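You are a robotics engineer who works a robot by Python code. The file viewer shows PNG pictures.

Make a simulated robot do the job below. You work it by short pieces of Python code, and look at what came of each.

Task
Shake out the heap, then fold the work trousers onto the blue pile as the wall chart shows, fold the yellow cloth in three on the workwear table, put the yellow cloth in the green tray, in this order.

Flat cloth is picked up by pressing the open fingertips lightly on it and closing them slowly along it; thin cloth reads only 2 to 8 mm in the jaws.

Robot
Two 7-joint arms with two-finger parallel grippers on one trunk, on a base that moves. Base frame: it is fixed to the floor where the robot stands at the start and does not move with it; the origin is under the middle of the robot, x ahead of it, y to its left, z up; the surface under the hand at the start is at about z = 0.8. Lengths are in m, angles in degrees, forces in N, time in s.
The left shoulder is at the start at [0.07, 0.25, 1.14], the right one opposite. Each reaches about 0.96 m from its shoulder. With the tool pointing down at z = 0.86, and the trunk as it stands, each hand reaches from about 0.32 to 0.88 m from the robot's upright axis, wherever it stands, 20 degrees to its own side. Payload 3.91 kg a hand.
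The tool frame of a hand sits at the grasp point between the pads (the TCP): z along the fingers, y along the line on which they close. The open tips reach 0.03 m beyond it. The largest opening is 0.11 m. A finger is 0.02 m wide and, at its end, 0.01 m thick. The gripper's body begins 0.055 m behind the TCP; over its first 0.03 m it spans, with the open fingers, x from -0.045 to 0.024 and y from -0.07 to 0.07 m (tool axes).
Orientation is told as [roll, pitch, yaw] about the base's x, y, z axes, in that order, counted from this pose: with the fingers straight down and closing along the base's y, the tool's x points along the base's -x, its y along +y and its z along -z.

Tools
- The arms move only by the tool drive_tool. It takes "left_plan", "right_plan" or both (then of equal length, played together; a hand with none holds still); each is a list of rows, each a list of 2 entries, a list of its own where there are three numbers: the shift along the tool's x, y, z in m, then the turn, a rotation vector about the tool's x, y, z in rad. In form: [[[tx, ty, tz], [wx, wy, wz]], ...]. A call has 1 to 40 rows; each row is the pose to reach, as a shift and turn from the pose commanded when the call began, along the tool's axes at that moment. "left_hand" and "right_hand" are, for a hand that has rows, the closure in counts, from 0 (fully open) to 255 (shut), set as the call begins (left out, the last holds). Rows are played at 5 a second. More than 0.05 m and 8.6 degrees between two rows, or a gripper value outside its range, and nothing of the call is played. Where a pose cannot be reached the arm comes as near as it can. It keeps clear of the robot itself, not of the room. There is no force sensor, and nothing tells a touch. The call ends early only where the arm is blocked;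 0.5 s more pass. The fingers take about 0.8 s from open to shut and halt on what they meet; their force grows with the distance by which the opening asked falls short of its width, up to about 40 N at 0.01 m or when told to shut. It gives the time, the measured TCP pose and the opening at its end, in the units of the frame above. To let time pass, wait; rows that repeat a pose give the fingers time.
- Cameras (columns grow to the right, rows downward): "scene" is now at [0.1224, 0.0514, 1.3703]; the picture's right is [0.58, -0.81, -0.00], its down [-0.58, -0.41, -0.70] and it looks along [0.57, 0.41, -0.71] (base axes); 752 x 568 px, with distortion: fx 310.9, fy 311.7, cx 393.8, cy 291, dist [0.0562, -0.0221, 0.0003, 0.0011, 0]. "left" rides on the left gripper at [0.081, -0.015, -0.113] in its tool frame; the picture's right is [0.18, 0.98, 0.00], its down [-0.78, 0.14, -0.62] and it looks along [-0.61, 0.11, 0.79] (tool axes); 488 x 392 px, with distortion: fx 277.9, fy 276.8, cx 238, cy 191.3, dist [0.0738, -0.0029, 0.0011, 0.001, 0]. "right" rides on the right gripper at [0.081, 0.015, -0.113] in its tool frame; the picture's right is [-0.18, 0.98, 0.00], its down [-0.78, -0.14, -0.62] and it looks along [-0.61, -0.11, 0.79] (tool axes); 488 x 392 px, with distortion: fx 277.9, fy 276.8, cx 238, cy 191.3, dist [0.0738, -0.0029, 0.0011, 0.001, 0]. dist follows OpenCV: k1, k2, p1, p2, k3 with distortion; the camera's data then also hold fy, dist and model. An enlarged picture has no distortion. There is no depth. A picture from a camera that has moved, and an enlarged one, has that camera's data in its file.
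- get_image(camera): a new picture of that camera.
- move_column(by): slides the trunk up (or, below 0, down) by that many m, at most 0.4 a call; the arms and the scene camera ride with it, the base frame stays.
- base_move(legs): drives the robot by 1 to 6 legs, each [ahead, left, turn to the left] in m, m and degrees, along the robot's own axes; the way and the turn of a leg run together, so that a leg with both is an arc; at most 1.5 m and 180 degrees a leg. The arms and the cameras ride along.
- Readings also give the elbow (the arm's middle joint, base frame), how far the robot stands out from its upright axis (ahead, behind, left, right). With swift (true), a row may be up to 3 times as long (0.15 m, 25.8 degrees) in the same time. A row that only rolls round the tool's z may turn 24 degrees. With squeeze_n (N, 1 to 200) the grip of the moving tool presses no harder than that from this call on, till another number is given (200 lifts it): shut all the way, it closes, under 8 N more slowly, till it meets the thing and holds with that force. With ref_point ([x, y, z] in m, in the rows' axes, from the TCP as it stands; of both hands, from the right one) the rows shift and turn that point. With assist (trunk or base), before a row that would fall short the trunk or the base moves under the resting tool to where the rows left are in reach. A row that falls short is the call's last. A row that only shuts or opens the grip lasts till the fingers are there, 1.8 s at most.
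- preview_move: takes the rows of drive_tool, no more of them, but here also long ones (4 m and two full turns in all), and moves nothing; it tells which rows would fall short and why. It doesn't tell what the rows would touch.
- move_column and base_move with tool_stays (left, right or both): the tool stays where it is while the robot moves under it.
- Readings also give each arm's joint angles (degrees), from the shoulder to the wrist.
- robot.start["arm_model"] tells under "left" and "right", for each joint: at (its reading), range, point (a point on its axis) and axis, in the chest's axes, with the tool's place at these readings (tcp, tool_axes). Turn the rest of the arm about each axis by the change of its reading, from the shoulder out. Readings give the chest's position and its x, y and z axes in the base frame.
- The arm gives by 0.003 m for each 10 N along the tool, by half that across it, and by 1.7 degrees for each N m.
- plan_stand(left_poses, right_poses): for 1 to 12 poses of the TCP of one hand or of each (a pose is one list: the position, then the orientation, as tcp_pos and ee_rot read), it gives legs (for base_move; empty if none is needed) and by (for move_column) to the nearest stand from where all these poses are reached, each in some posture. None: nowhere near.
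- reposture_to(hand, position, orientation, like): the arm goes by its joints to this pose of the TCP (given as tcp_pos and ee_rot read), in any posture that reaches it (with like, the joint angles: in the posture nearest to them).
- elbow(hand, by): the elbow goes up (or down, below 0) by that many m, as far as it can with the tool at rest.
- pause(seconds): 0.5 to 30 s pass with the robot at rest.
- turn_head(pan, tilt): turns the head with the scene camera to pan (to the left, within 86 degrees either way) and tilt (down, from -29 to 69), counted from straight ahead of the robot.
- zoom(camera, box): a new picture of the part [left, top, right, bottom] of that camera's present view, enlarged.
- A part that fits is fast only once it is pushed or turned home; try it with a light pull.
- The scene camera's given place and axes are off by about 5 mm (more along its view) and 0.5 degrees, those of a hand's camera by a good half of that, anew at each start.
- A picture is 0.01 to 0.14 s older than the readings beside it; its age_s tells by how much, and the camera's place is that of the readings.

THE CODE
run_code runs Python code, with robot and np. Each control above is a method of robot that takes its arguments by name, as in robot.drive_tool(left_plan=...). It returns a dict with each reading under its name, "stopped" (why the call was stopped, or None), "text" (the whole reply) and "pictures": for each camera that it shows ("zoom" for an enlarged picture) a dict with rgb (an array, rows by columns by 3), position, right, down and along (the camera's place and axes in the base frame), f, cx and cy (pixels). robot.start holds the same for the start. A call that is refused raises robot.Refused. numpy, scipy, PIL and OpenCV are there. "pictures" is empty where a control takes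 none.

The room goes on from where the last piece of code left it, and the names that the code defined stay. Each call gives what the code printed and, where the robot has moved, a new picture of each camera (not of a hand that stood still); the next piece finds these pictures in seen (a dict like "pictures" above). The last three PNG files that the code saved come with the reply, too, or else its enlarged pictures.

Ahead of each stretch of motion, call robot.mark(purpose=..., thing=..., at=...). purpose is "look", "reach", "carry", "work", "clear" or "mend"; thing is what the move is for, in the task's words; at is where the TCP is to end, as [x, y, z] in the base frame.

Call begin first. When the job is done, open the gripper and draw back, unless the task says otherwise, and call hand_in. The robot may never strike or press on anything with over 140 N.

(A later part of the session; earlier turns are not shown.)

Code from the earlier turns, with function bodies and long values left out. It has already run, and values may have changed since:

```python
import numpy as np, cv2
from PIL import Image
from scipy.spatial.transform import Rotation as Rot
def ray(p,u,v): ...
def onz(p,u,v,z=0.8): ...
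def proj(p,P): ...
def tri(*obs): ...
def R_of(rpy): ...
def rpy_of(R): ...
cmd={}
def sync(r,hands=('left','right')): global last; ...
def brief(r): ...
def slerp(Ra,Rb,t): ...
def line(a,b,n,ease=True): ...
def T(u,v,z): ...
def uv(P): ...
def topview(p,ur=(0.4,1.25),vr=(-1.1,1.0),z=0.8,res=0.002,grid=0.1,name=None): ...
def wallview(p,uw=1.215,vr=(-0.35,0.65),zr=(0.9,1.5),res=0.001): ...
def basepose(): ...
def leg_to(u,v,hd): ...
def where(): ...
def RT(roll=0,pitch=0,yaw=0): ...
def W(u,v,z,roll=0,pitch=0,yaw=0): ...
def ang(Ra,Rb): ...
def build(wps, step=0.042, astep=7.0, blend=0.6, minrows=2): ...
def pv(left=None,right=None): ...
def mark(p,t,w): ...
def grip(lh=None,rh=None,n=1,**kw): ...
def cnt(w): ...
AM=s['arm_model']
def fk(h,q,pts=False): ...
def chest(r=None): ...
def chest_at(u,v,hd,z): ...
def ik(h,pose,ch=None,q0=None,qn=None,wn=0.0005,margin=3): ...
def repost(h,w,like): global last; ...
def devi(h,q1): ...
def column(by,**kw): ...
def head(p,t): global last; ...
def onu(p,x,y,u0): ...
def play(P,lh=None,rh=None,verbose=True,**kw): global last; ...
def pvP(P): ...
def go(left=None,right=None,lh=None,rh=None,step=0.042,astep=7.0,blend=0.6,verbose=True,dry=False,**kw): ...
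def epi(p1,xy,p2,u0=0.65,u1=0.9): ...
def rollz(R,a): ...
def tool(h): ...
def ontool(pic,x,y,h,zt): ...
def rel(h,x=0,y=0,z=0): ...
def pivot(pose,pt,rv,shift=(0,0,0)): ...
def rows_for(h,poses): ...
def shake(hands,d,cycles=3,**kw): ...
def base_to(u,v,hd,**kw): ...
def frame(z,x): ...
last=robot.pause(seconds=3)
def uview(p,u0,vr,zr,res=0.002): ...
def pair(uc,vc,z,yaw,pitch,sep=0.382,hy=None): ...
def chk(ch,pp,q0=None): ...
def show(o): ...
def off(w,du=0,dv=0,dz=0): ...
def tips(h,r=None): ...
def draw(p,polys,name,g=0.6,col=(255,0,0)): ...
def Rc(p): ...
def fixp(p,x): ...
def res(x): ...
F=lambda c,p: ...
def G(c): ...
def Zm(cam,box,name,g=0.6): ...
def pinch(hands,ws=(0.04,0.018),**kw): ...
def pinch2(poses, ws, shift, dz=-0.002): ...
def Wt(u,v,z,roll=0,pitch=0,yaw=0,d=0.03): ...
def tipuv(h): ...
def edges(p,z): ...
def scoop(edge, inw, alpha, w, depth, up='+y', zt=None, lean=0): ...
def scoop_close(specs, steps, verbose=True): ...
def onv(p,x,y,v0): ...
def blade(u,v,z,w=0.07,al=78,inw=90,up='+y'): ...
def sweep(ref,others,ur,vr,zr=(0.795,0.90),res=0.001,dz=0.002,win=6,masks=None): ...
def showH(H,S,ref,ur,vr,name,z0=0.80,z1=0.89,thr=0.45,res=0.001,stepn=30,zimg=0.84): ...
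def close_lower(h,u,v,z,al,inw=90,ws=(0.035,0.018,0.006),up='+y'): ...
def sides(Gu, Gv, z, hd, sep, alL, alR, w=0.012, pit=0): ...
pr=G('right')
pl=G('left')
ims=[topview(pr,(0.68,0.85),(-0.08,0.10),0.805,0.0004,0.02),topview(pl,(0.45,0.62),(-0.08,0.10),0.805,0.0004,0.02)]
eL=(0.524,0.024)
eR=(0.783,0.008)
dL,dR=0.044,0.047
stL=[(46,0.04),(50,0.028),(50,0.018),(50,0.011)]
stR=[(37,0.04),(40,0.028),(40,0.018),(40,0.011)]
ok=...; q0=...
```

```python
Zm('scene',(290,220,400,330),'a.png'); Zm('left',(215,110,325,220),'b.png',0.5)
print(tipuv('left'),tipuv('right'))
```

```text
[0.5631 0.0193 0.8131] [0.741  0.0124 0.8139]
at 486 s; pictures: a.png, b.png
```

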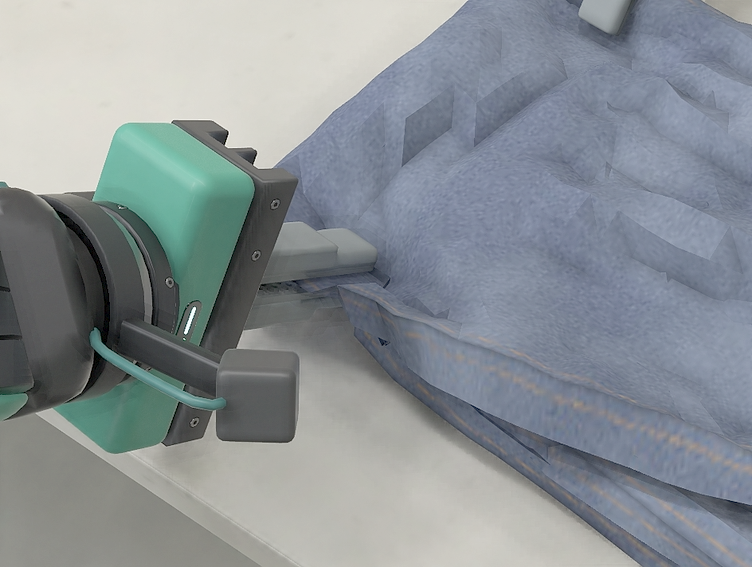

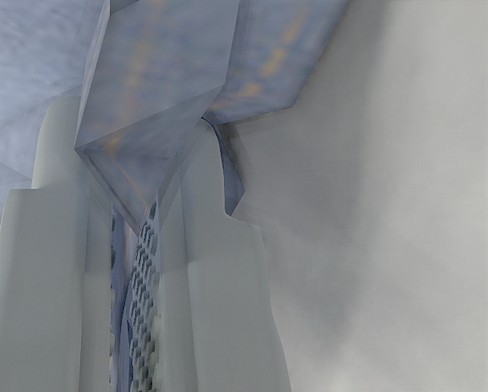

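```python
mark('mend','work trousers',blade(0.556,0.060,0.820,0.008,58,-4,'-y'))
a=blade(0.554,0.021,0.820,0.008,58,-4,'-y')
q0=last['left_joint angles']
for pp in [a,blade(0.556,0.060,0.820,0.024,58,-4,'-y')]:
    o=ik('left',pp,q0=q0); print(o); q0=o[0]
go(left=[a])
Zm('scene',(280,210,400,330),'a.png'); Zm('left',(160,60,360,260),'b.png',0.5)
```

```text
(array([ 48.3,  57.5, -76. , 127.9,  18.3, -39.6, 140.9]), 0.0, np.float64(0.0), array([0.06, 0.22, 0.98]))
(array([ 52.2,  60.3, -77.1, 124.3,  25. , -34.2, 136.9]), 0.0, np.float64(0.0), array([0.05, 0.23, 1.  ]))
base uv [ 0.1907 -0.3911] hd 34.9 chest z 1.1293
  left uvz [0.5317 0.0224 0.845 ] rpy(table) [-57.7  -0.2  85.8] w 0.0047 q [49.1, 57.7, -77.2, 128.8, 17.6, -40.3, 141.6]
  right uvz [0.7608 0.0113 0.8364] rpy(table) [40.7  0.2 86.1] w 0.0099 q [74.4, -0.5, -72.9, 27.3, 104.8, -100.7, -22.9]
  err {'left': [-0.0017, -0.0, 0.0015]} t 487.2
at 487 s; pictures: scene, left, a.png, b.png
```

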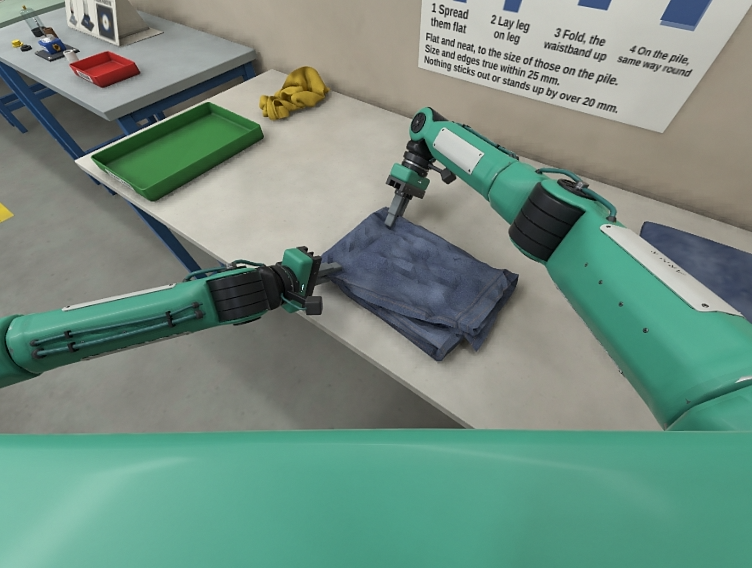

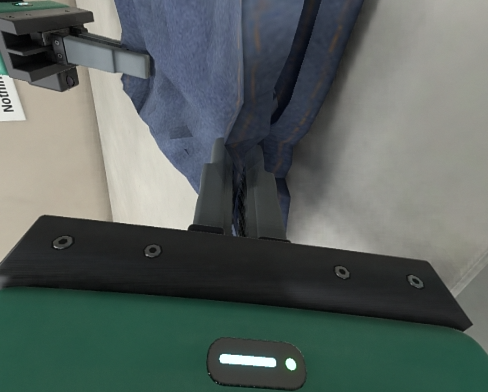

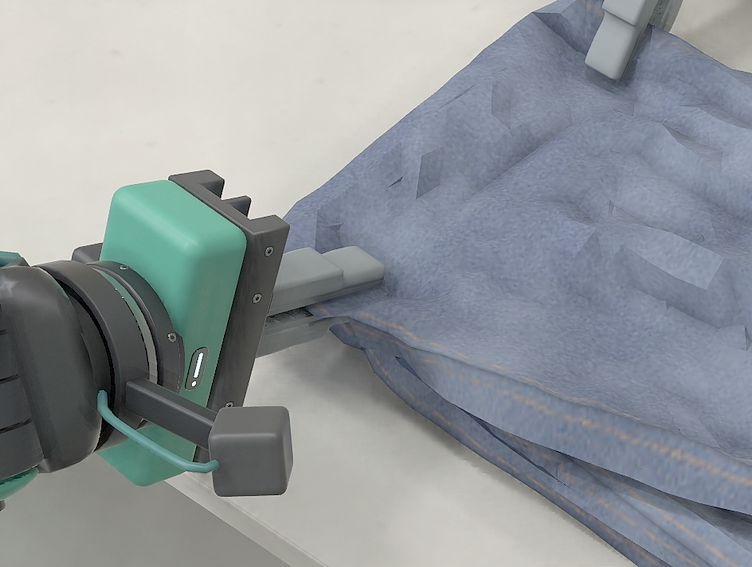

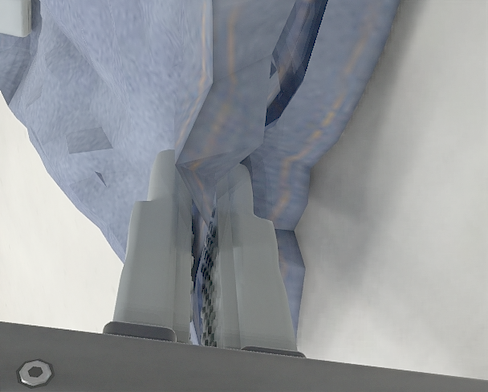

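```python
b0=blade(0.554,0.021,0.821,0.026,58,-4,'-y'); b1=blade(0.557,0.058,0.821,0.026,58,-4,'-y')
play({'left':line(cmd['left'],b0,2,False)},lh=cnt(0.026),verbose=False)
play({'left':line(b0,b1,4,True)})
Zm('scene',(280,200,400,320),'a.png'); Zm('left',(160,60,360,260),'b.png',0.5)
```

```text
base uv [ 0.1907 -0.3911] hd 34.9 chest z 1.1293
  left uvz [0.5396 0.0565 0.8533] rpy(table) [-57.7  -0.1  85.7] w 0.0254 q [52.4, 60.2, -77.2, 125.4, 24.7, -35.4, 137.1]
  right uvz [0.7608 0.0113 0.8364] rpy(table) [40.7  0.2 86.1] w 0.0099 q [74.4, -0.5, -72.9, 27.3, 104.8, -100.7, -22.9]
  err {'left': [-0.0015, -0.0026, 0.0011]} t 489.3
at 489 s; pictures: scene, left, a.png, b.png
```

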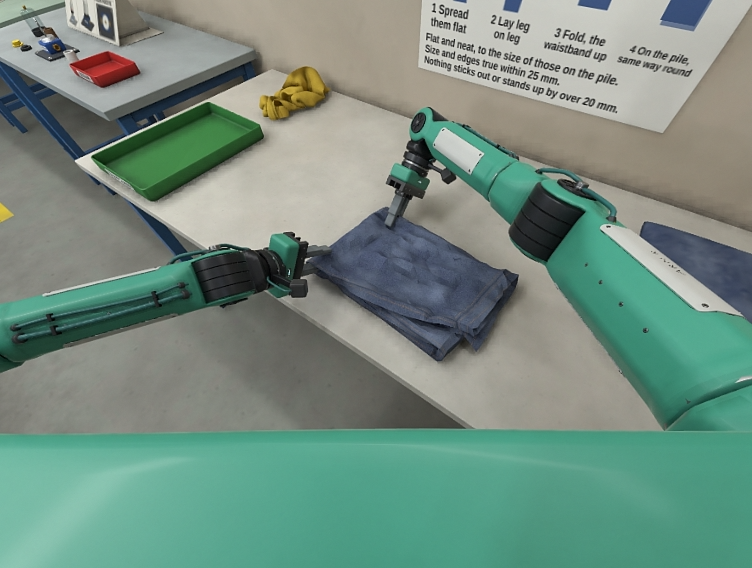

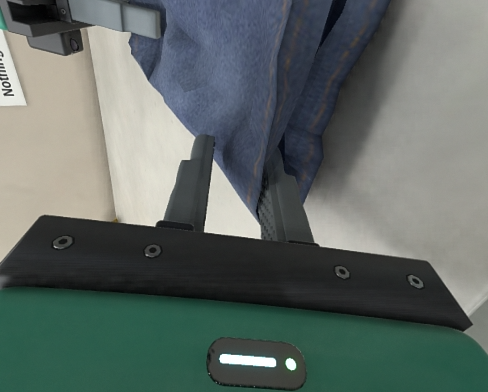

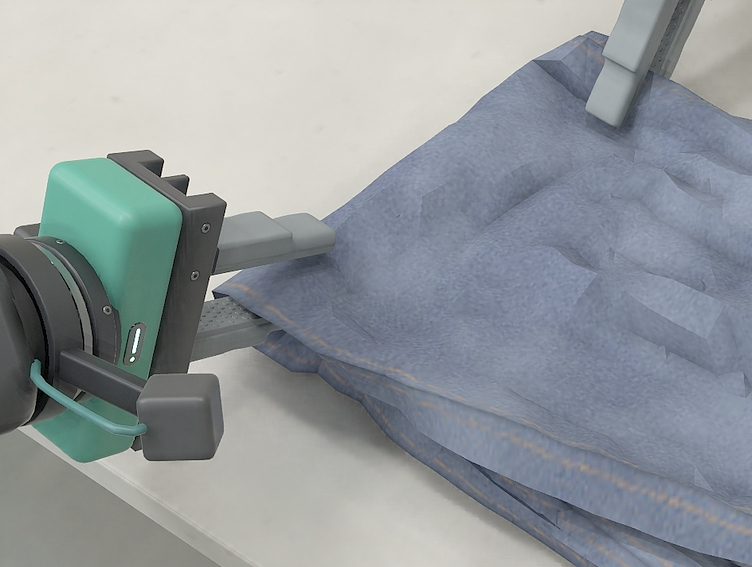

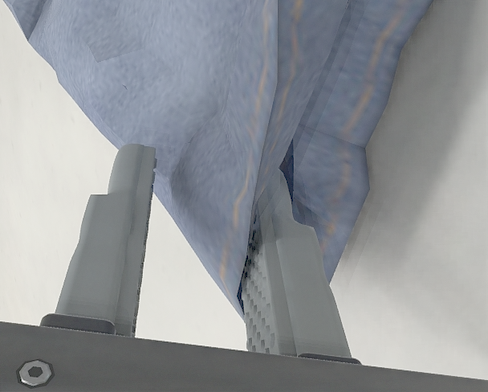

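```python
b2=blade(0.559,0.060,0.821,0.006,58,-4,'-y')
play({'left':line(cmd['left'],b2,3,False)},lh=255)
def lowtip(h,w):
    p,R=cmd[h]; c=R[:,1]*(1 if R[2,1]>0 else -1); return uv(p+R[:,2]*0.03-c*(w/2+0.005))
print(lowtip('left',0.006),lowtip('right',0.011))
# packet frame: origin Gp on the fold-parallel line, a = axis (towards the far fold), l = left (outseam)
def packet_poses(Gu,Gv,z,hd,alL,alR,sep=0.191,aL=0.02,aR=-0.02,yL=0,yR=0,pit=0):
    a=np.array([np.cos(np.radians(hd)),np.sin(np.radians(hd))]); l=np.array([-a[1],a[0]]); g=np.array([Gu,Gv])
    pl=g+a*aL+l*sep/2; pr=g+a*aR-l*sep/2
    L=blade(pl[0],pl[1],z,0.006,alL,hd-90+yL,'-y'); R_=blade(pr[0],pr[1],z,0.011,alR,hd+90+yR,'+y')
    if pit:
        Q=Rot.from_rotvec(T(l[0],l[1],0)*np.radians(-pit)).as_matrix(); gg=T(Gu,Gv,z)
        L=(gg+Q@(L[0]-gg),Q@L[1]); R_=(gg+Q@(R_[0]-gg),Q@R_[1])
    return L,R_
lt,rt=lowtip('left',0.006)[:2],lowtip('right',0.011)[:2]
a=np.array([np.cos(np.radians(86)),np.sin(np.radians(86))]); l=np.array([-a[1],a[0]])
g0=(lt+rt)/2; print('g0',g0,'sep',(lt-rt)@l,'da',(lt-rt)@a)
Zm('scene',(280,180,440,320),'a.png')
```

```text
base uv [ 0.1907 -0.3911] hd 34.9 chest z 1.131
  left uvz [0.537  0.0594 0.8455] rpy(table) [-57.8   0.   85.7] w 0.0049 q [52.3, 60.7, -78.3, 124.8, 23.4, -33.9, 137.9]
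  right uvz [0.7608 0.0113 0.8364] rpy(table) [40.7  0.2 86.1] w 0.0099 q [74.5, -0.5, -72.9, 27.4, 104.9, -100.8, -22.8]
  err {'left': [-0.0009, -0.0021, 0.0018]} t 490.2
[0.559 0.06  0.821] [0.7483 0.0104 0.8007]
g0 [0.6537 0.0352] sep 0.1923383949827988 da 0.036247880494826794
at 490 s; pictures: scene, left, a.png
```

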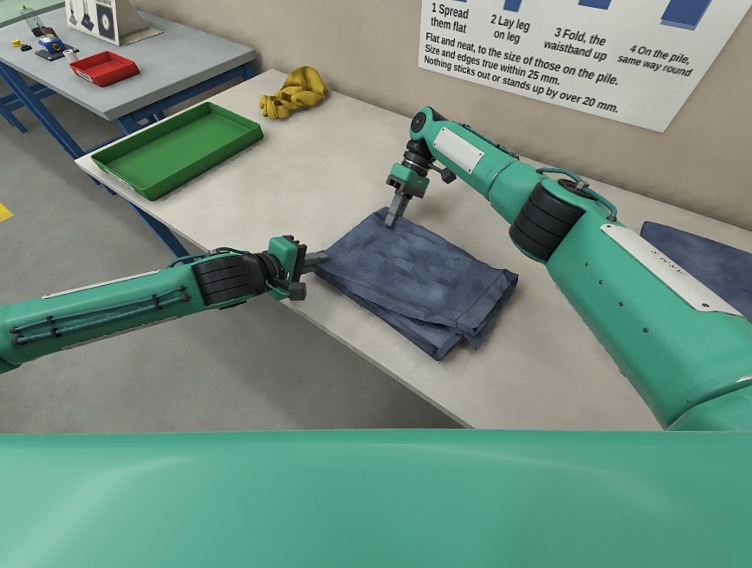

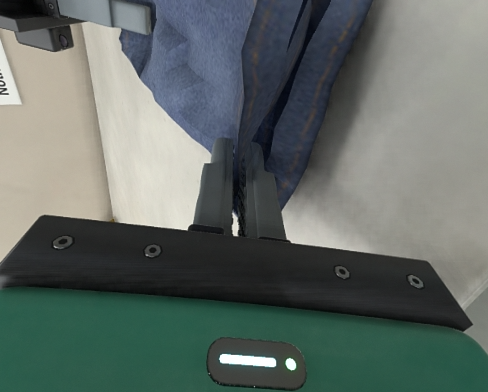

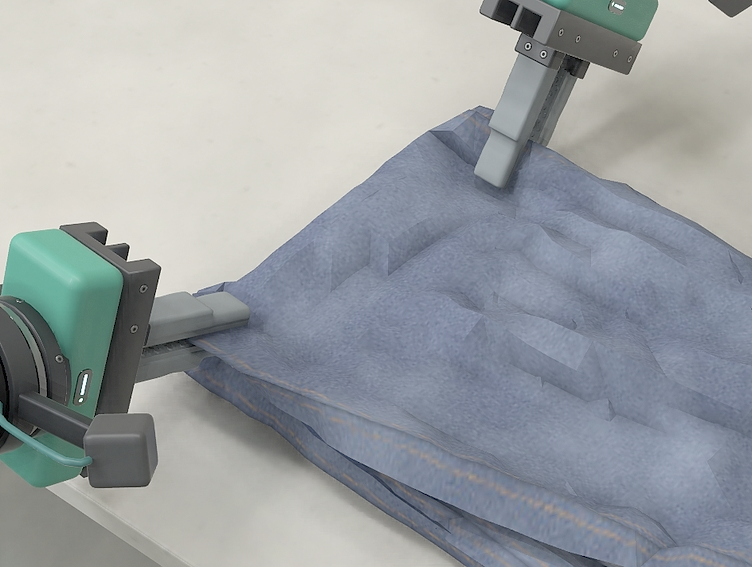

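```python
Cc=np.array([0.78,-0.12])
def rot2(p,c,d):
    a=np.radians(d); M=np.array([[np.cos(a),-np.sin(a)],[np.sin(a),np.cos(a)]]); return c+M@(np.array(p)-c)
def pv(d,zl,zr,aL,aR,extra=0):
    e=extra*np.array([np.cos(np.radians(-4+d)),np.sin(np.radians(-4+d))])
    pl=rot2(lt,Cc,d); pr=rot2(rt,Cc,d)+e
    return blade(pl[0],pl[1],zl,0.006,aL,-4+d,'-y'),blade(pr[0],pr[1],zr,0.011,aR,176+d,'+y')
seq=[pv(-4,0.821,0.808,58,41,0.002),pv(-12,0.820,0.809,58,43,0.004),pv(-23,0.820,0.810,58,47,0.006),pv(-35,0.820,0.811,58,52,0.008),pv(-46,0.820,0.812,58,56,0.010)]
q0=[last['left_joint angles'],last['right_joint angles']]
for s in seq:
    o=chk(chest(),s,q0); print(show(o)); q0=[x[0] for x in o]
mark('carry','work trousers',seq[-1][1])
go(left=[s[0] for s in seq],right=[s[1] for s in seq],step=0.022,astep=4)
Zm('scene',(300,150,560,380),'a.png')
```

```text
[58, 61, -83, 119, 32, -26, 130] e0.000/0 | [75, -1, -72, 23, 105, -100, -22] e0.000/0
[81, 57, -108, 109, 56, -10, 112] e0.000/0 | [75, 0, -70, 21, 107, -97, -19] e0.000/0
[104, 40, -143, 93, 43, 19, 138] e0.000/0 | [73, 3, -67, 22, 110, -93, -12] e0.000/0
[100, 30, -144, 72, 28, 39, 152] e0.000/0 | [70, 10, -63, 31, 113, -85, -4] e0.000/0
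[92, 18, -144, 45, 24, 60, 158] e0.000/0 | [66, 17, -60, 41, 115, -76, 4] e0.000/0
base uv [ 0.1907 -0.3911] hd 34.9 chest z 1.1291
  left uvz [0.7423 0.1772 0.8422] rpy(table) [-58.1   0.1  39.9] w 0.0049 q [69.2, 27.3, -74.7, 49.1, 131.0, -64.1, 6.6]
  right uvz [ 0.87   -0.0289  0.8383] rpy(table) [56.  0. 40.] w 0.0085 q [65.1, 19.0, -60.3, 44.4, 114.7, -75.8, 5.7]
  err {'left': [0.0, -0.003, -0.0005], 'right': [-0.0005, -0.0001, 0.0008]} t 493.5
at 494 s; pictures: scene, right, left, a.png
```

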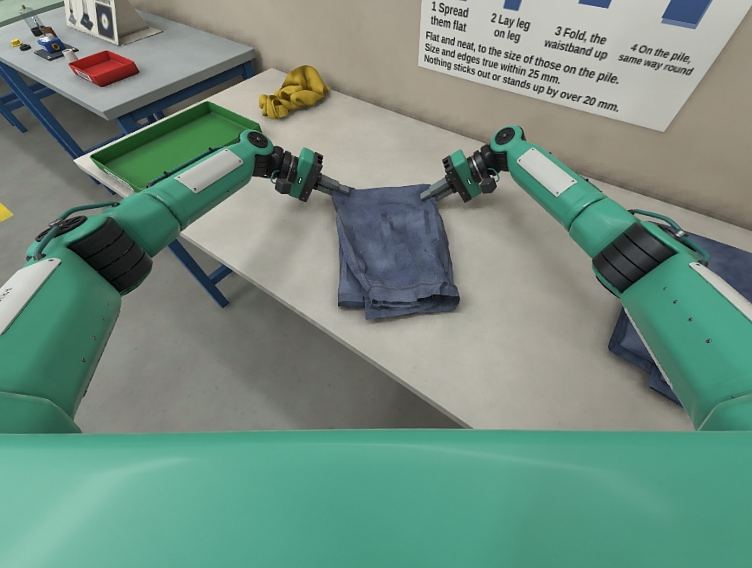

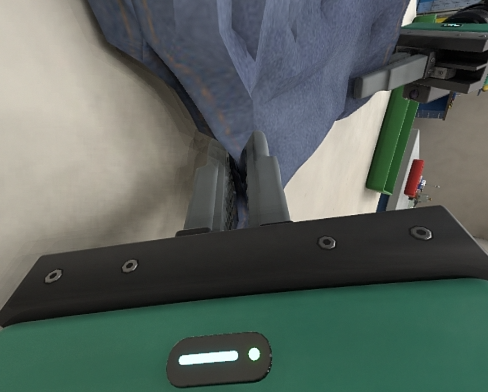

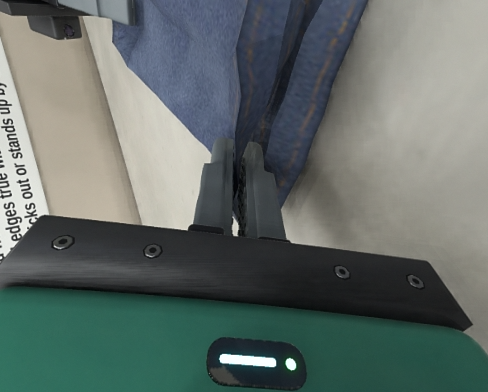

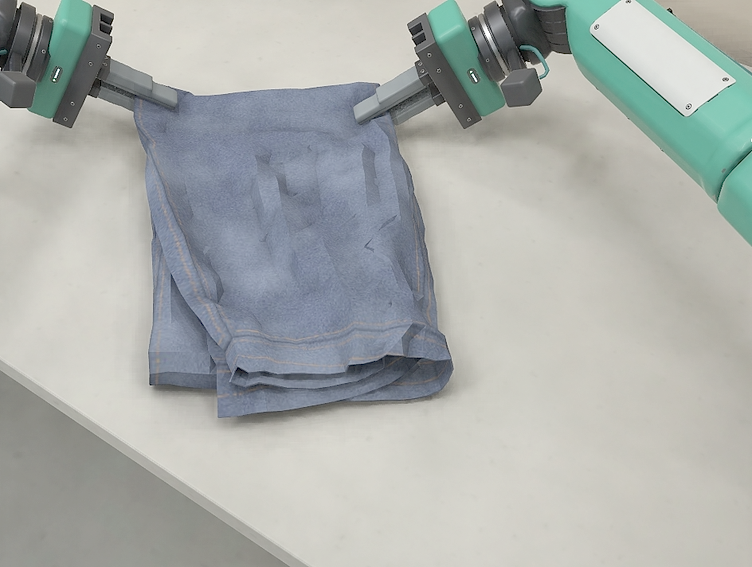

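```python
pC=G('scene')
im=topview(pC,(0.42,1.05),(-0.45,0.25),0.82,0.0008,0.05)
Image.fromarray(np.clip((im/255.)**0.6*255,0,255).astype(np.uint8)).save('a.png')
Zm('right',(130,40,330,220),'b.png',0.5)
zz=Zm('scene',(330,250,470,340),'c.png',0.55)
```

```text
at 494 s; pictures: a.png, b.png, c.png
```

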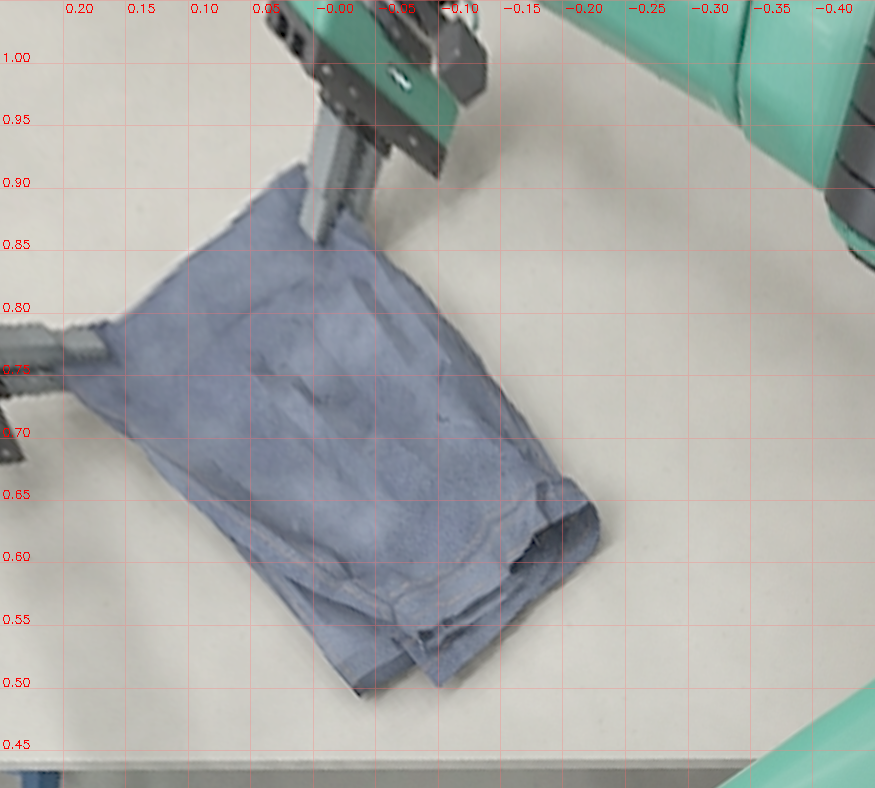

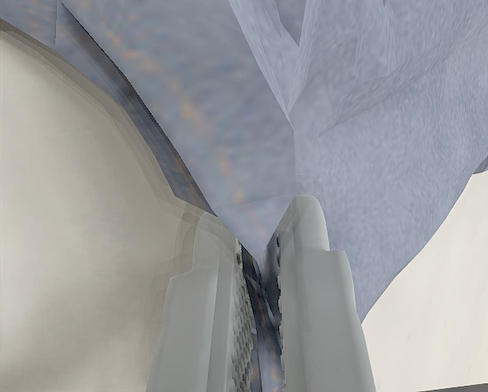

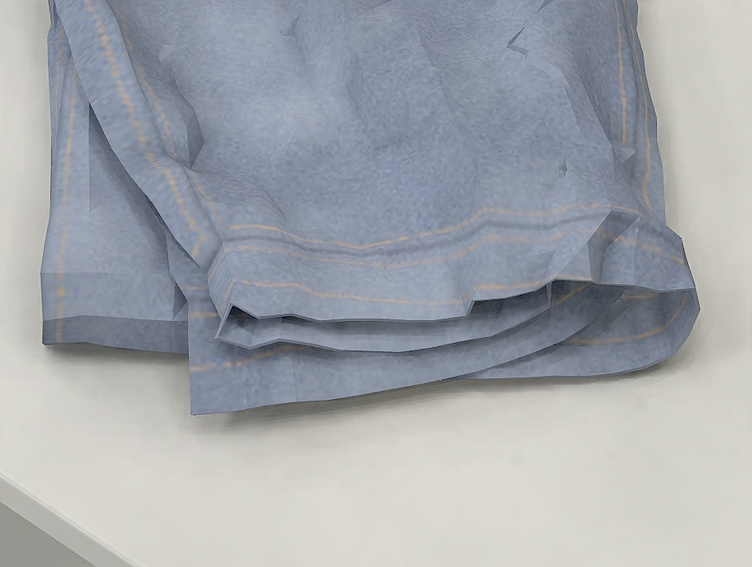

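```python
def gstate():
    l_,r_=lowtip('left',0.006),lowtip('right',0.011); g=(l_[:2]+r_[:2])/2
    R=cmd['right'][1]; d=uv(R[:,2]*1000); hd=np.degrees(np.arctan2(d[1],d[0]))-90
    a=np.array([np.cos(np.radians(hd)),np.sin(np.radians(hd))]); l=np.array([-a[1],a[0]])
    return dict(G=g.round(4),hd=round(hd,1),sep=round((l_-r_)[:2]@l,4),da=round((l_-r_)[:2]@a,4),zl=l_[2],zr=r_[2])
print(gstate())
c1=np.array([0.76,-0.09]); b=rot2((0.1907,-0.3911),c1,-35); print(b)
mark('carry','work trousers',T(0.87,-0.11,0.84))
base_to(b[0],b[1],0); where(); print(gstate())
pC=G('scene')
im=topview(pC,(0.42,1.1),(-0.8,0.25),0.82,0.001,0.05)
Image.fromarray(np.clip((im/255.)**0.6*255,0,255).astype(np.uint8)).save('a.png')
```

```text
{'G': array([0.8071, 0.0749]), 'hd': np.float64(40.0), 'sep': np.float64(0.2023), 'da': np.float64(0.0362), 'zl': np.float64(0.82), 'zr': np.float64(0.812)}
[ 0.121  -0.0101]
base uv [ 0.1127 -0.0061] hd 0.2 chest z 1.1294
  left uvz [0.8921 0.149  0.8434] rpy(table) [-58.2   0.3   5.2] w 0.0049 q [69.2, 27.1, -74.6, 48.6, 131.1, -64.5, 6.5]
  right uvz [ 0.8792 -0.0926  0.8361] rpy(table) [56.2  0.   5.5] w 0.0084 q [65.1, 19.0, -60.2, 44.3, 114.8, -75.8, 5.6]
{'G': array([0.8857, 0.0271]), 'hd': np.float64(5.5), 'sep': np.float64(0.1988), 'da': np.float64(0.036), 'zl': np.float64(0.8207924944935447), 'zr': np.float64(0.8106857946076104)}
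at 496 s; pictures: scene, right, left, a.png
```

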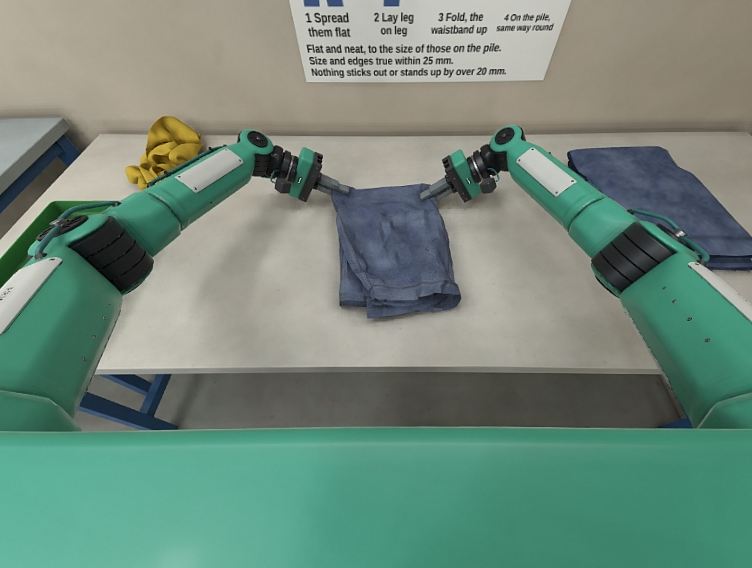

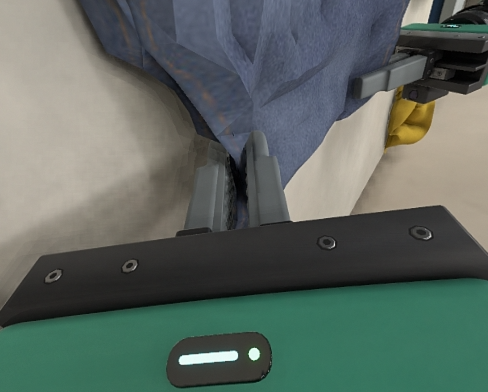

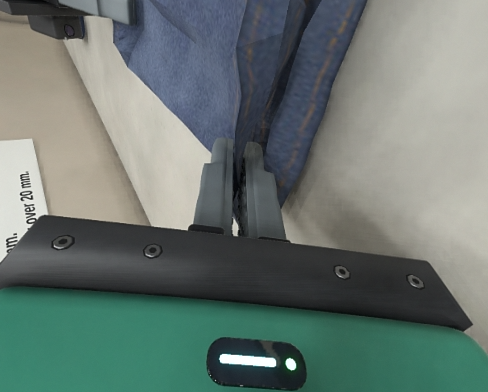

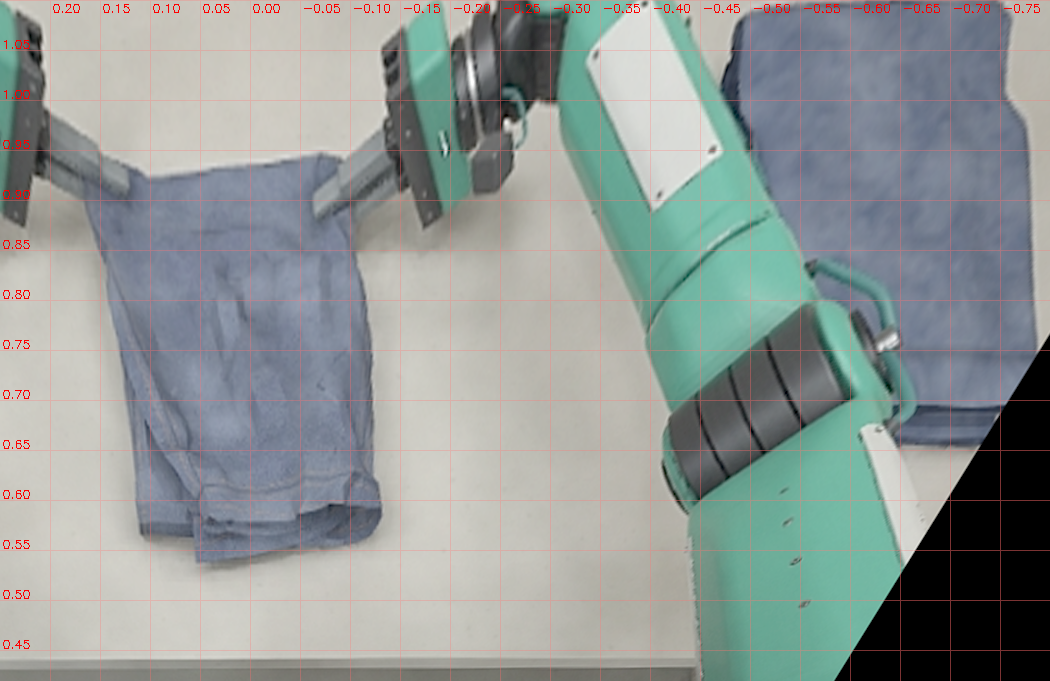

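```python
def PP(Gu,Gv,hd,zl,zr,aL=58,aR=56,sep=0.201,pit=0,yL=0,yR=0):
    a=np.array([np.cos(np.radians(hd)),np.sin(np.radians(hd))]); l=np.array([-a[1],a[0]]); g=np.array([Gu,Gv])
    pl=g+a*0.018+l*sep/2; pr=g-a*0.018-l*sep/2
    L=blade(pl[0],pl[1],zl,0.006,aL,hd-90+yL,'-y'); R_=blade(pr[0],pr[1],zr,0.011,aR,hd+90+yR,'+y')
    if pit:
        Q=Rot.from_rotvec(T(l[0],l[1],0)*np.radians(-pit)).as_matrix()
        gl=T(pl[0],pl[1],zl); gr=T(pr[0],pr[1],zr)
        L=(gl+Q@(L[0]-gl),Q@L[1]); R_=(gr+Q@(R_[0]-gr),Q@R_[1])
    return L,R_
q0=[last['left_joint angles'],last['right_joint angles']]
seq=[PP(0.886,-0.01,-3,0.820,0.812),PP(0.872,-0.07,-13,0.820,0.812),PP(0.845,-0.14,-19,0.822,0.814),PP(0.825,-0.19,-20,0.828,0.82)]
for s in seq:
    o=chk(chest(),s,q0); print(show(o),o[0][3],o[1][3]); q0=[x[0] for x in o]
print('after base side step')
ch=chest_at(0.11,-0.25,0,1.13)
for s in [PP(0.78,-0.33,-20,0.89,0.885,pit=20),PP(0.75,-0.42,-20,0.90,0.89,pit=25)]:
    o=chk(ch,s,q0); print(show(o),o[0][3],o[1][3]); q0=[x[0] for x in o]
ch=chest_at(0.11,-0.5,0,1.13)
for s in [PP(0.70,-0.6,-15,0.90,0.89,pit=25),PP(0.74,-0.61,2,0.90,0.89,pit=25)]:
    o=chk(ch,s,q0); print(show(o),o[0][3],o[1][3]); q0=[x[0] for x in o]
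```

```text
[73, 13, -74, 26, 132, -78, -5] e0.000/0 | [61, 28, -60, 58, 113, -67, 15] e0.000/0 [0.56 0.32 1.02] [ 0.51 -0.42  0.96]
[75, 7, -80, 23, 136, -80, -8] e0.025/2 | [55, 40, -59, 74, 111, -57, 26] e0.000/0 [0.57 0.28 1.03] [ 0.46 -0.49  0.95]
[76, 3, -86, 25, 140, -79, -8] e0.035/2 | [50, 50, -57, 84, 112, -52, 29] e0.000/0 [0.57 0.25 1.03] [ 0.4  -0.55  0.97]
[77, -1, -91, 25, 144, -76, -7] e0.029/2 | [47, 56, -54, 87, 116, -53, 26] e0.000/0 [0.57 0.22 1.04] [ 0.37 -0.58  0.98]
after base side step
[78, 24, -86, 59, 141, -63, -15] e0.000/0 | [46, 56, -54, 111, 82, -40, 50] e0.000/0 [0.54 0.14 1.05] [ 0.36 -0.82  0.97]
[78, 20, -87, 67, 137, -51, -11] e0.000/0 | [39, 69, -48, 114, 97, -34, 32] e0.000/0 [0.55 0.11 1.05] [ 0.28 -0.87  1.02]
[78, 36, -90, 88, 134, -41, -4] e0.000/0 | [39, 66, -51, 122, 86, -34, 41] e0.000/0 [ 0.51 -0.04  1.06] [ 0.3  -1.11  1.  ]
[89, 37, -107, 97, 129, -16, 14] e0.000/0 | [43, 54, -43, 99, 111, -58, 6] e0.000/0 [ 0.51 -0.03  1.12] [ 0.36 -1.07  0.96]
at 496 s; pictures: none, as the robot has not moved
```

```python
mark('carry','work trousers',T(0.78,-0.30,0.84))
c1=np.array([0.327,0.044]); b=rot2((0.1127,-0.0061),c1,-23); print(b)
base_to(b[0],b[1],-22.8); where(); print(gstate())
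def look_top(name='a.png',ur=(0.3,1.1),vr=(-0.85,0.15),z=0.82,res=0.001):
    p=G('scene'); im=topview(p,ur,vr,z,res,0.05)
    Image.fromarray(np.clip((im/255.)**0.6*255,0,255).astype(np.uint8)).save(name); return p
pC=look_top()
```

```text
[0.1102 0.0816]
base uv [0.1144 0.0852] hd -22.7 chest z 1.1287
  left uvz [ 0.8873 -0.081   0.8432] rpy(table) [-58.4   0.4 -18. ] w 0.0048 q [69.2, 27.0, -74.5, 48.3, 131.1, -64.6, 6.5]
  right uvz [ 0.779  -0.2972  0.8374] rpy(table) [ 56.5   0.  -17.7] w 0.0082 q [65.0, 18.9, -60.0, 44.4, 114.8, -75.7, 5.5]
{'G': array([ 0.8327, -0.1901]), 'hd': np.float64(-17.7), 'sep': np.float64(0.1982), 'da': np.float64(0.0373), 'zl': np.float64(0.8206671564706371), 'zr': np.float64(0.812086089308933)}
at 498 s; pictures: scene, right, left, a.png
```

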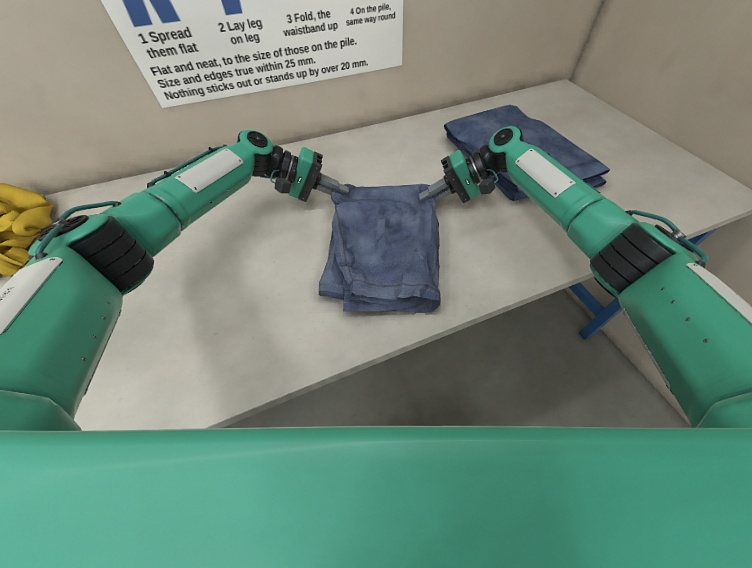

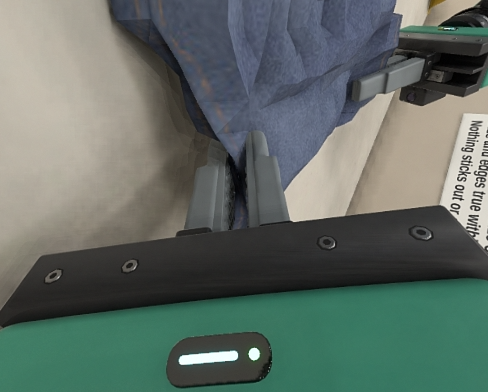

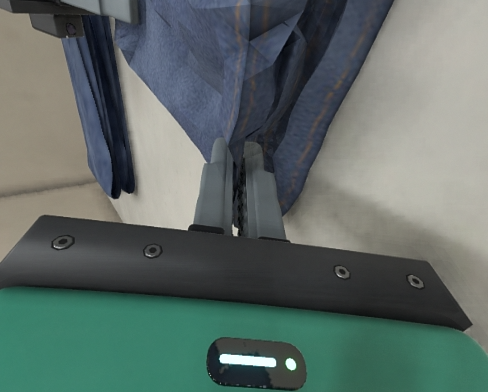

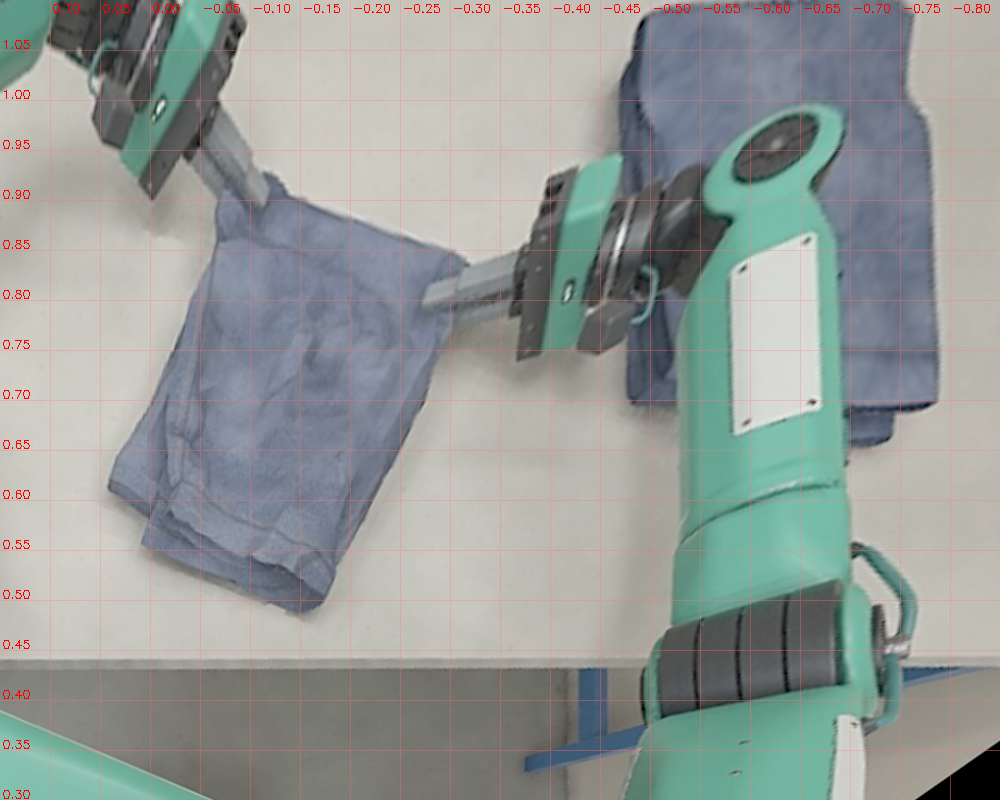

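```python
q0=[last['left_joint angles'],last['right_joint angles']]
seq=[PP(0.845,-0.205,-25,0.819,0.815,54,52,0.199),PP(0.842,-0.212,-26,0.808,0.818,50,48,0.199),PP(0.80,-0.275,-27,0.808,0.828,50,44,0.199),PP(0.765,-0.325,-27,0.808,0.836,50,42,0.199)]
for s in seq:
    o=chk(chest(),s,q0); print(show(o),o[0][3],o[1][3]); q0=[x[0] for x in o]
mark('carry','work trousers',seq[-1][1])
go(left=[s[0] for s in seq],right=[s[1] for s in seq],step=0.02,astep=4,blend=0.3)
print(gstate()); pC=look_top()
Zm('scene',(300,170,560,380),'b.png')
```

```text
[75, 11, -76, 18, 130, -80, -7] e0.000/0 | [65, 22, -62, 52, 110, -68, 16] e0.000/0 [0.65 0.19 1.03] [ 0.35 -0.43  0.98]
[76, 7, -78, 12, 128, -82, -8] e0.000/0 | [66, 24, -64, 55, 108, -68, 20] e0.000/0 [0.64 0.16 1.04] [ 0.34 -0.44  0.99]
[75, 7, -79, 23, 127, -74, 0] e0.000/0 | [67, 32, -65, 61, 107, -71, 22] e0.000/0 [0.64 0.16 1.03] [ 0.3  -0.48  1.  ]
[74, 5, -80, 28, 126, -69, 5] e0.000/0 | [67, 38, -64, 64, 108, -74, 21] e0.000/0 [0.64 0.15 1.02] [ 0.27 -0.5   1.01]
base uv [0.1143 0.0851] hd -22.6 chest z 1.1297
  left uvz [ 0.8369 -0.2305  0.8359] rpy(table) [-50.7  -0.2 -27. ] w 0.005 q [74.5, 4.5, -79.9, 27.9, 126.4, -68.9, 4.3]
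  right uvz [ 0.6984 -0.4156  0.8626] rpy(table) [ 42.2  -0.1 -27.1] w 0.008 q [66.2, 38.1, -64.1, 64.5, 107.5, -73.4, 20.7]
  err {'left': [0.0026, -0.0019, 0.0025], 'right': [0.0002, 0.0009, -0.0027]} t 501.2
{'G': array([ 0.765, -0.325]), 'hd': np.float64(-27.0), 'sep': np.float64(0.199), 'da': np.float64(0.036), 'zl': np.float64(0.808), 'zr': np.float64(0.836)}
at 501 s; pictures: scene, right, left, a.png, b.png
```

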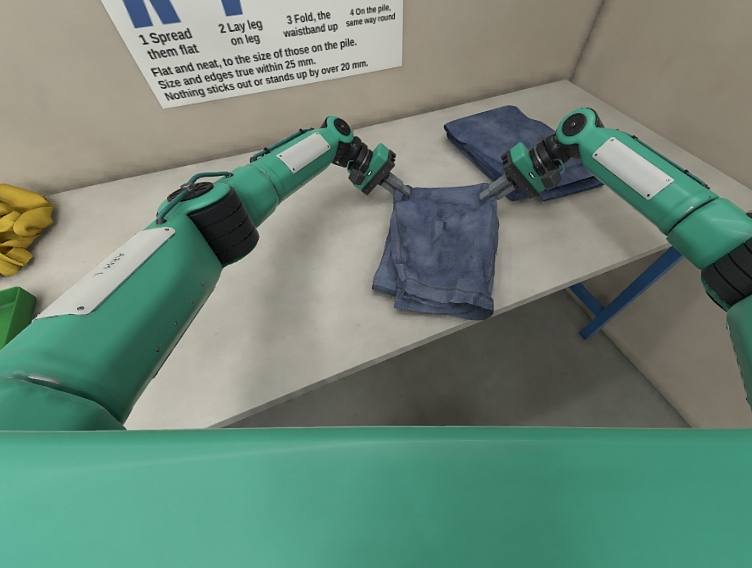

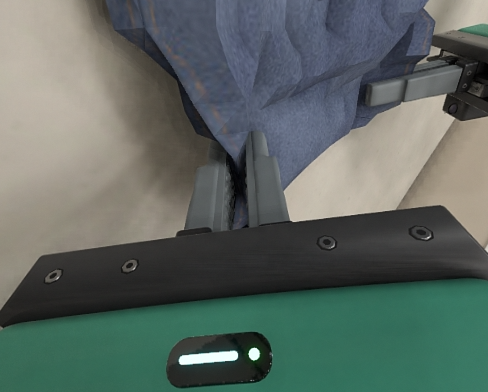

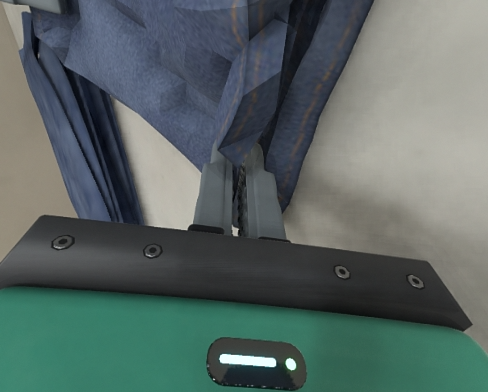

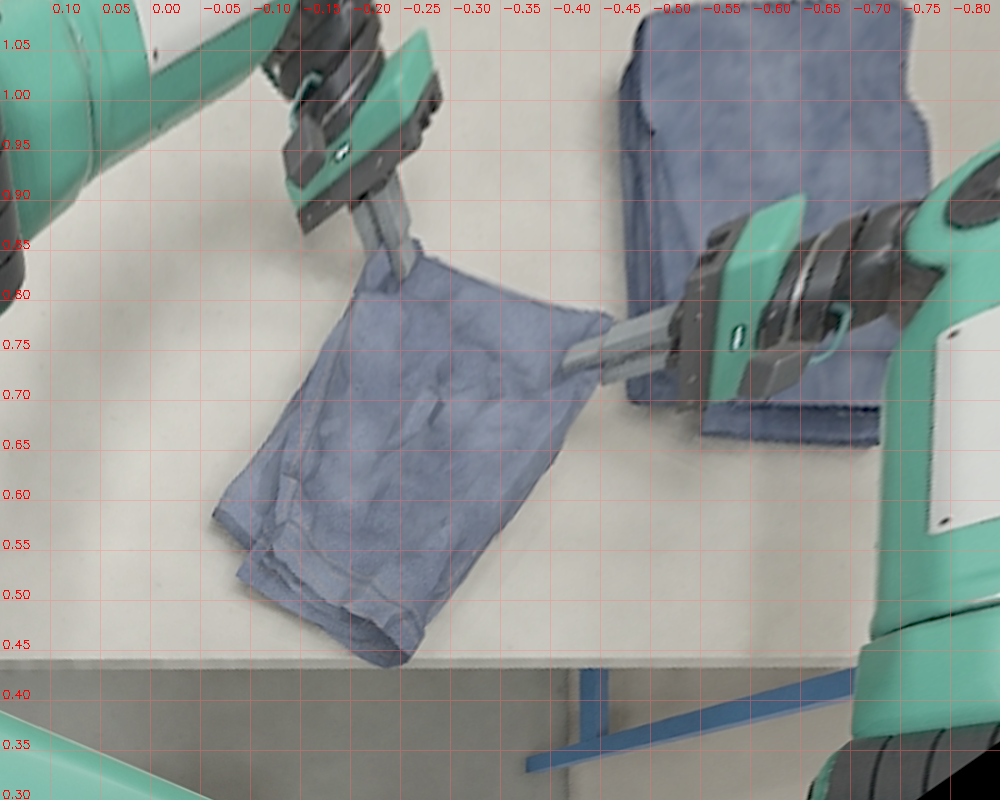

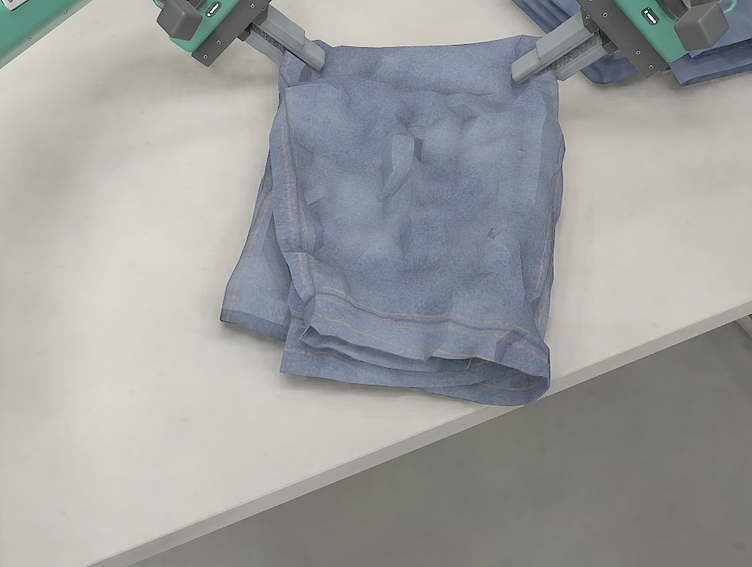

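```python
mark('carry','work trousers',T(0.55,-0.58,0.86))
base_to(0.1143-0.15,0.0851-0.155,-22.6); where(); print(gstate())
pC=look_top(ur=(0.2,1.1))
Zm('scene',(300,150,580,380),'b.png')
```

```text
base uv [-0.0391 -0.0697] hd -22.8 chest z 1.1289
  left uvz [ 0.686  -0.3881  0.8362] rpy(table) [-50.8  -0.1 -27.2] w 0.005 q [74.5, 4.3, -79.9, 27.5, 126.5, -69.2, 4.2]
  right uvz [ 0.5474 -0.5714  0.8632] rpy(table) [ 42.2  -0.2 -27.1] w 0.0079 q [66.2, 38.2, -64.0, 64.5, 107.5, -73.6, 20.6]
{'G': array([ 0.6154, -0.4824]), 'hd': np.float64(-27.3), 'sep': np.float64(0.1959), 'da': np.float64(0.0392), 'zl': np.float64(0.8110396033319452), 'zr': np.float64(0.8339229742902522)}
at 505 s; pictures: scene, right, left, a.png, b.png
```

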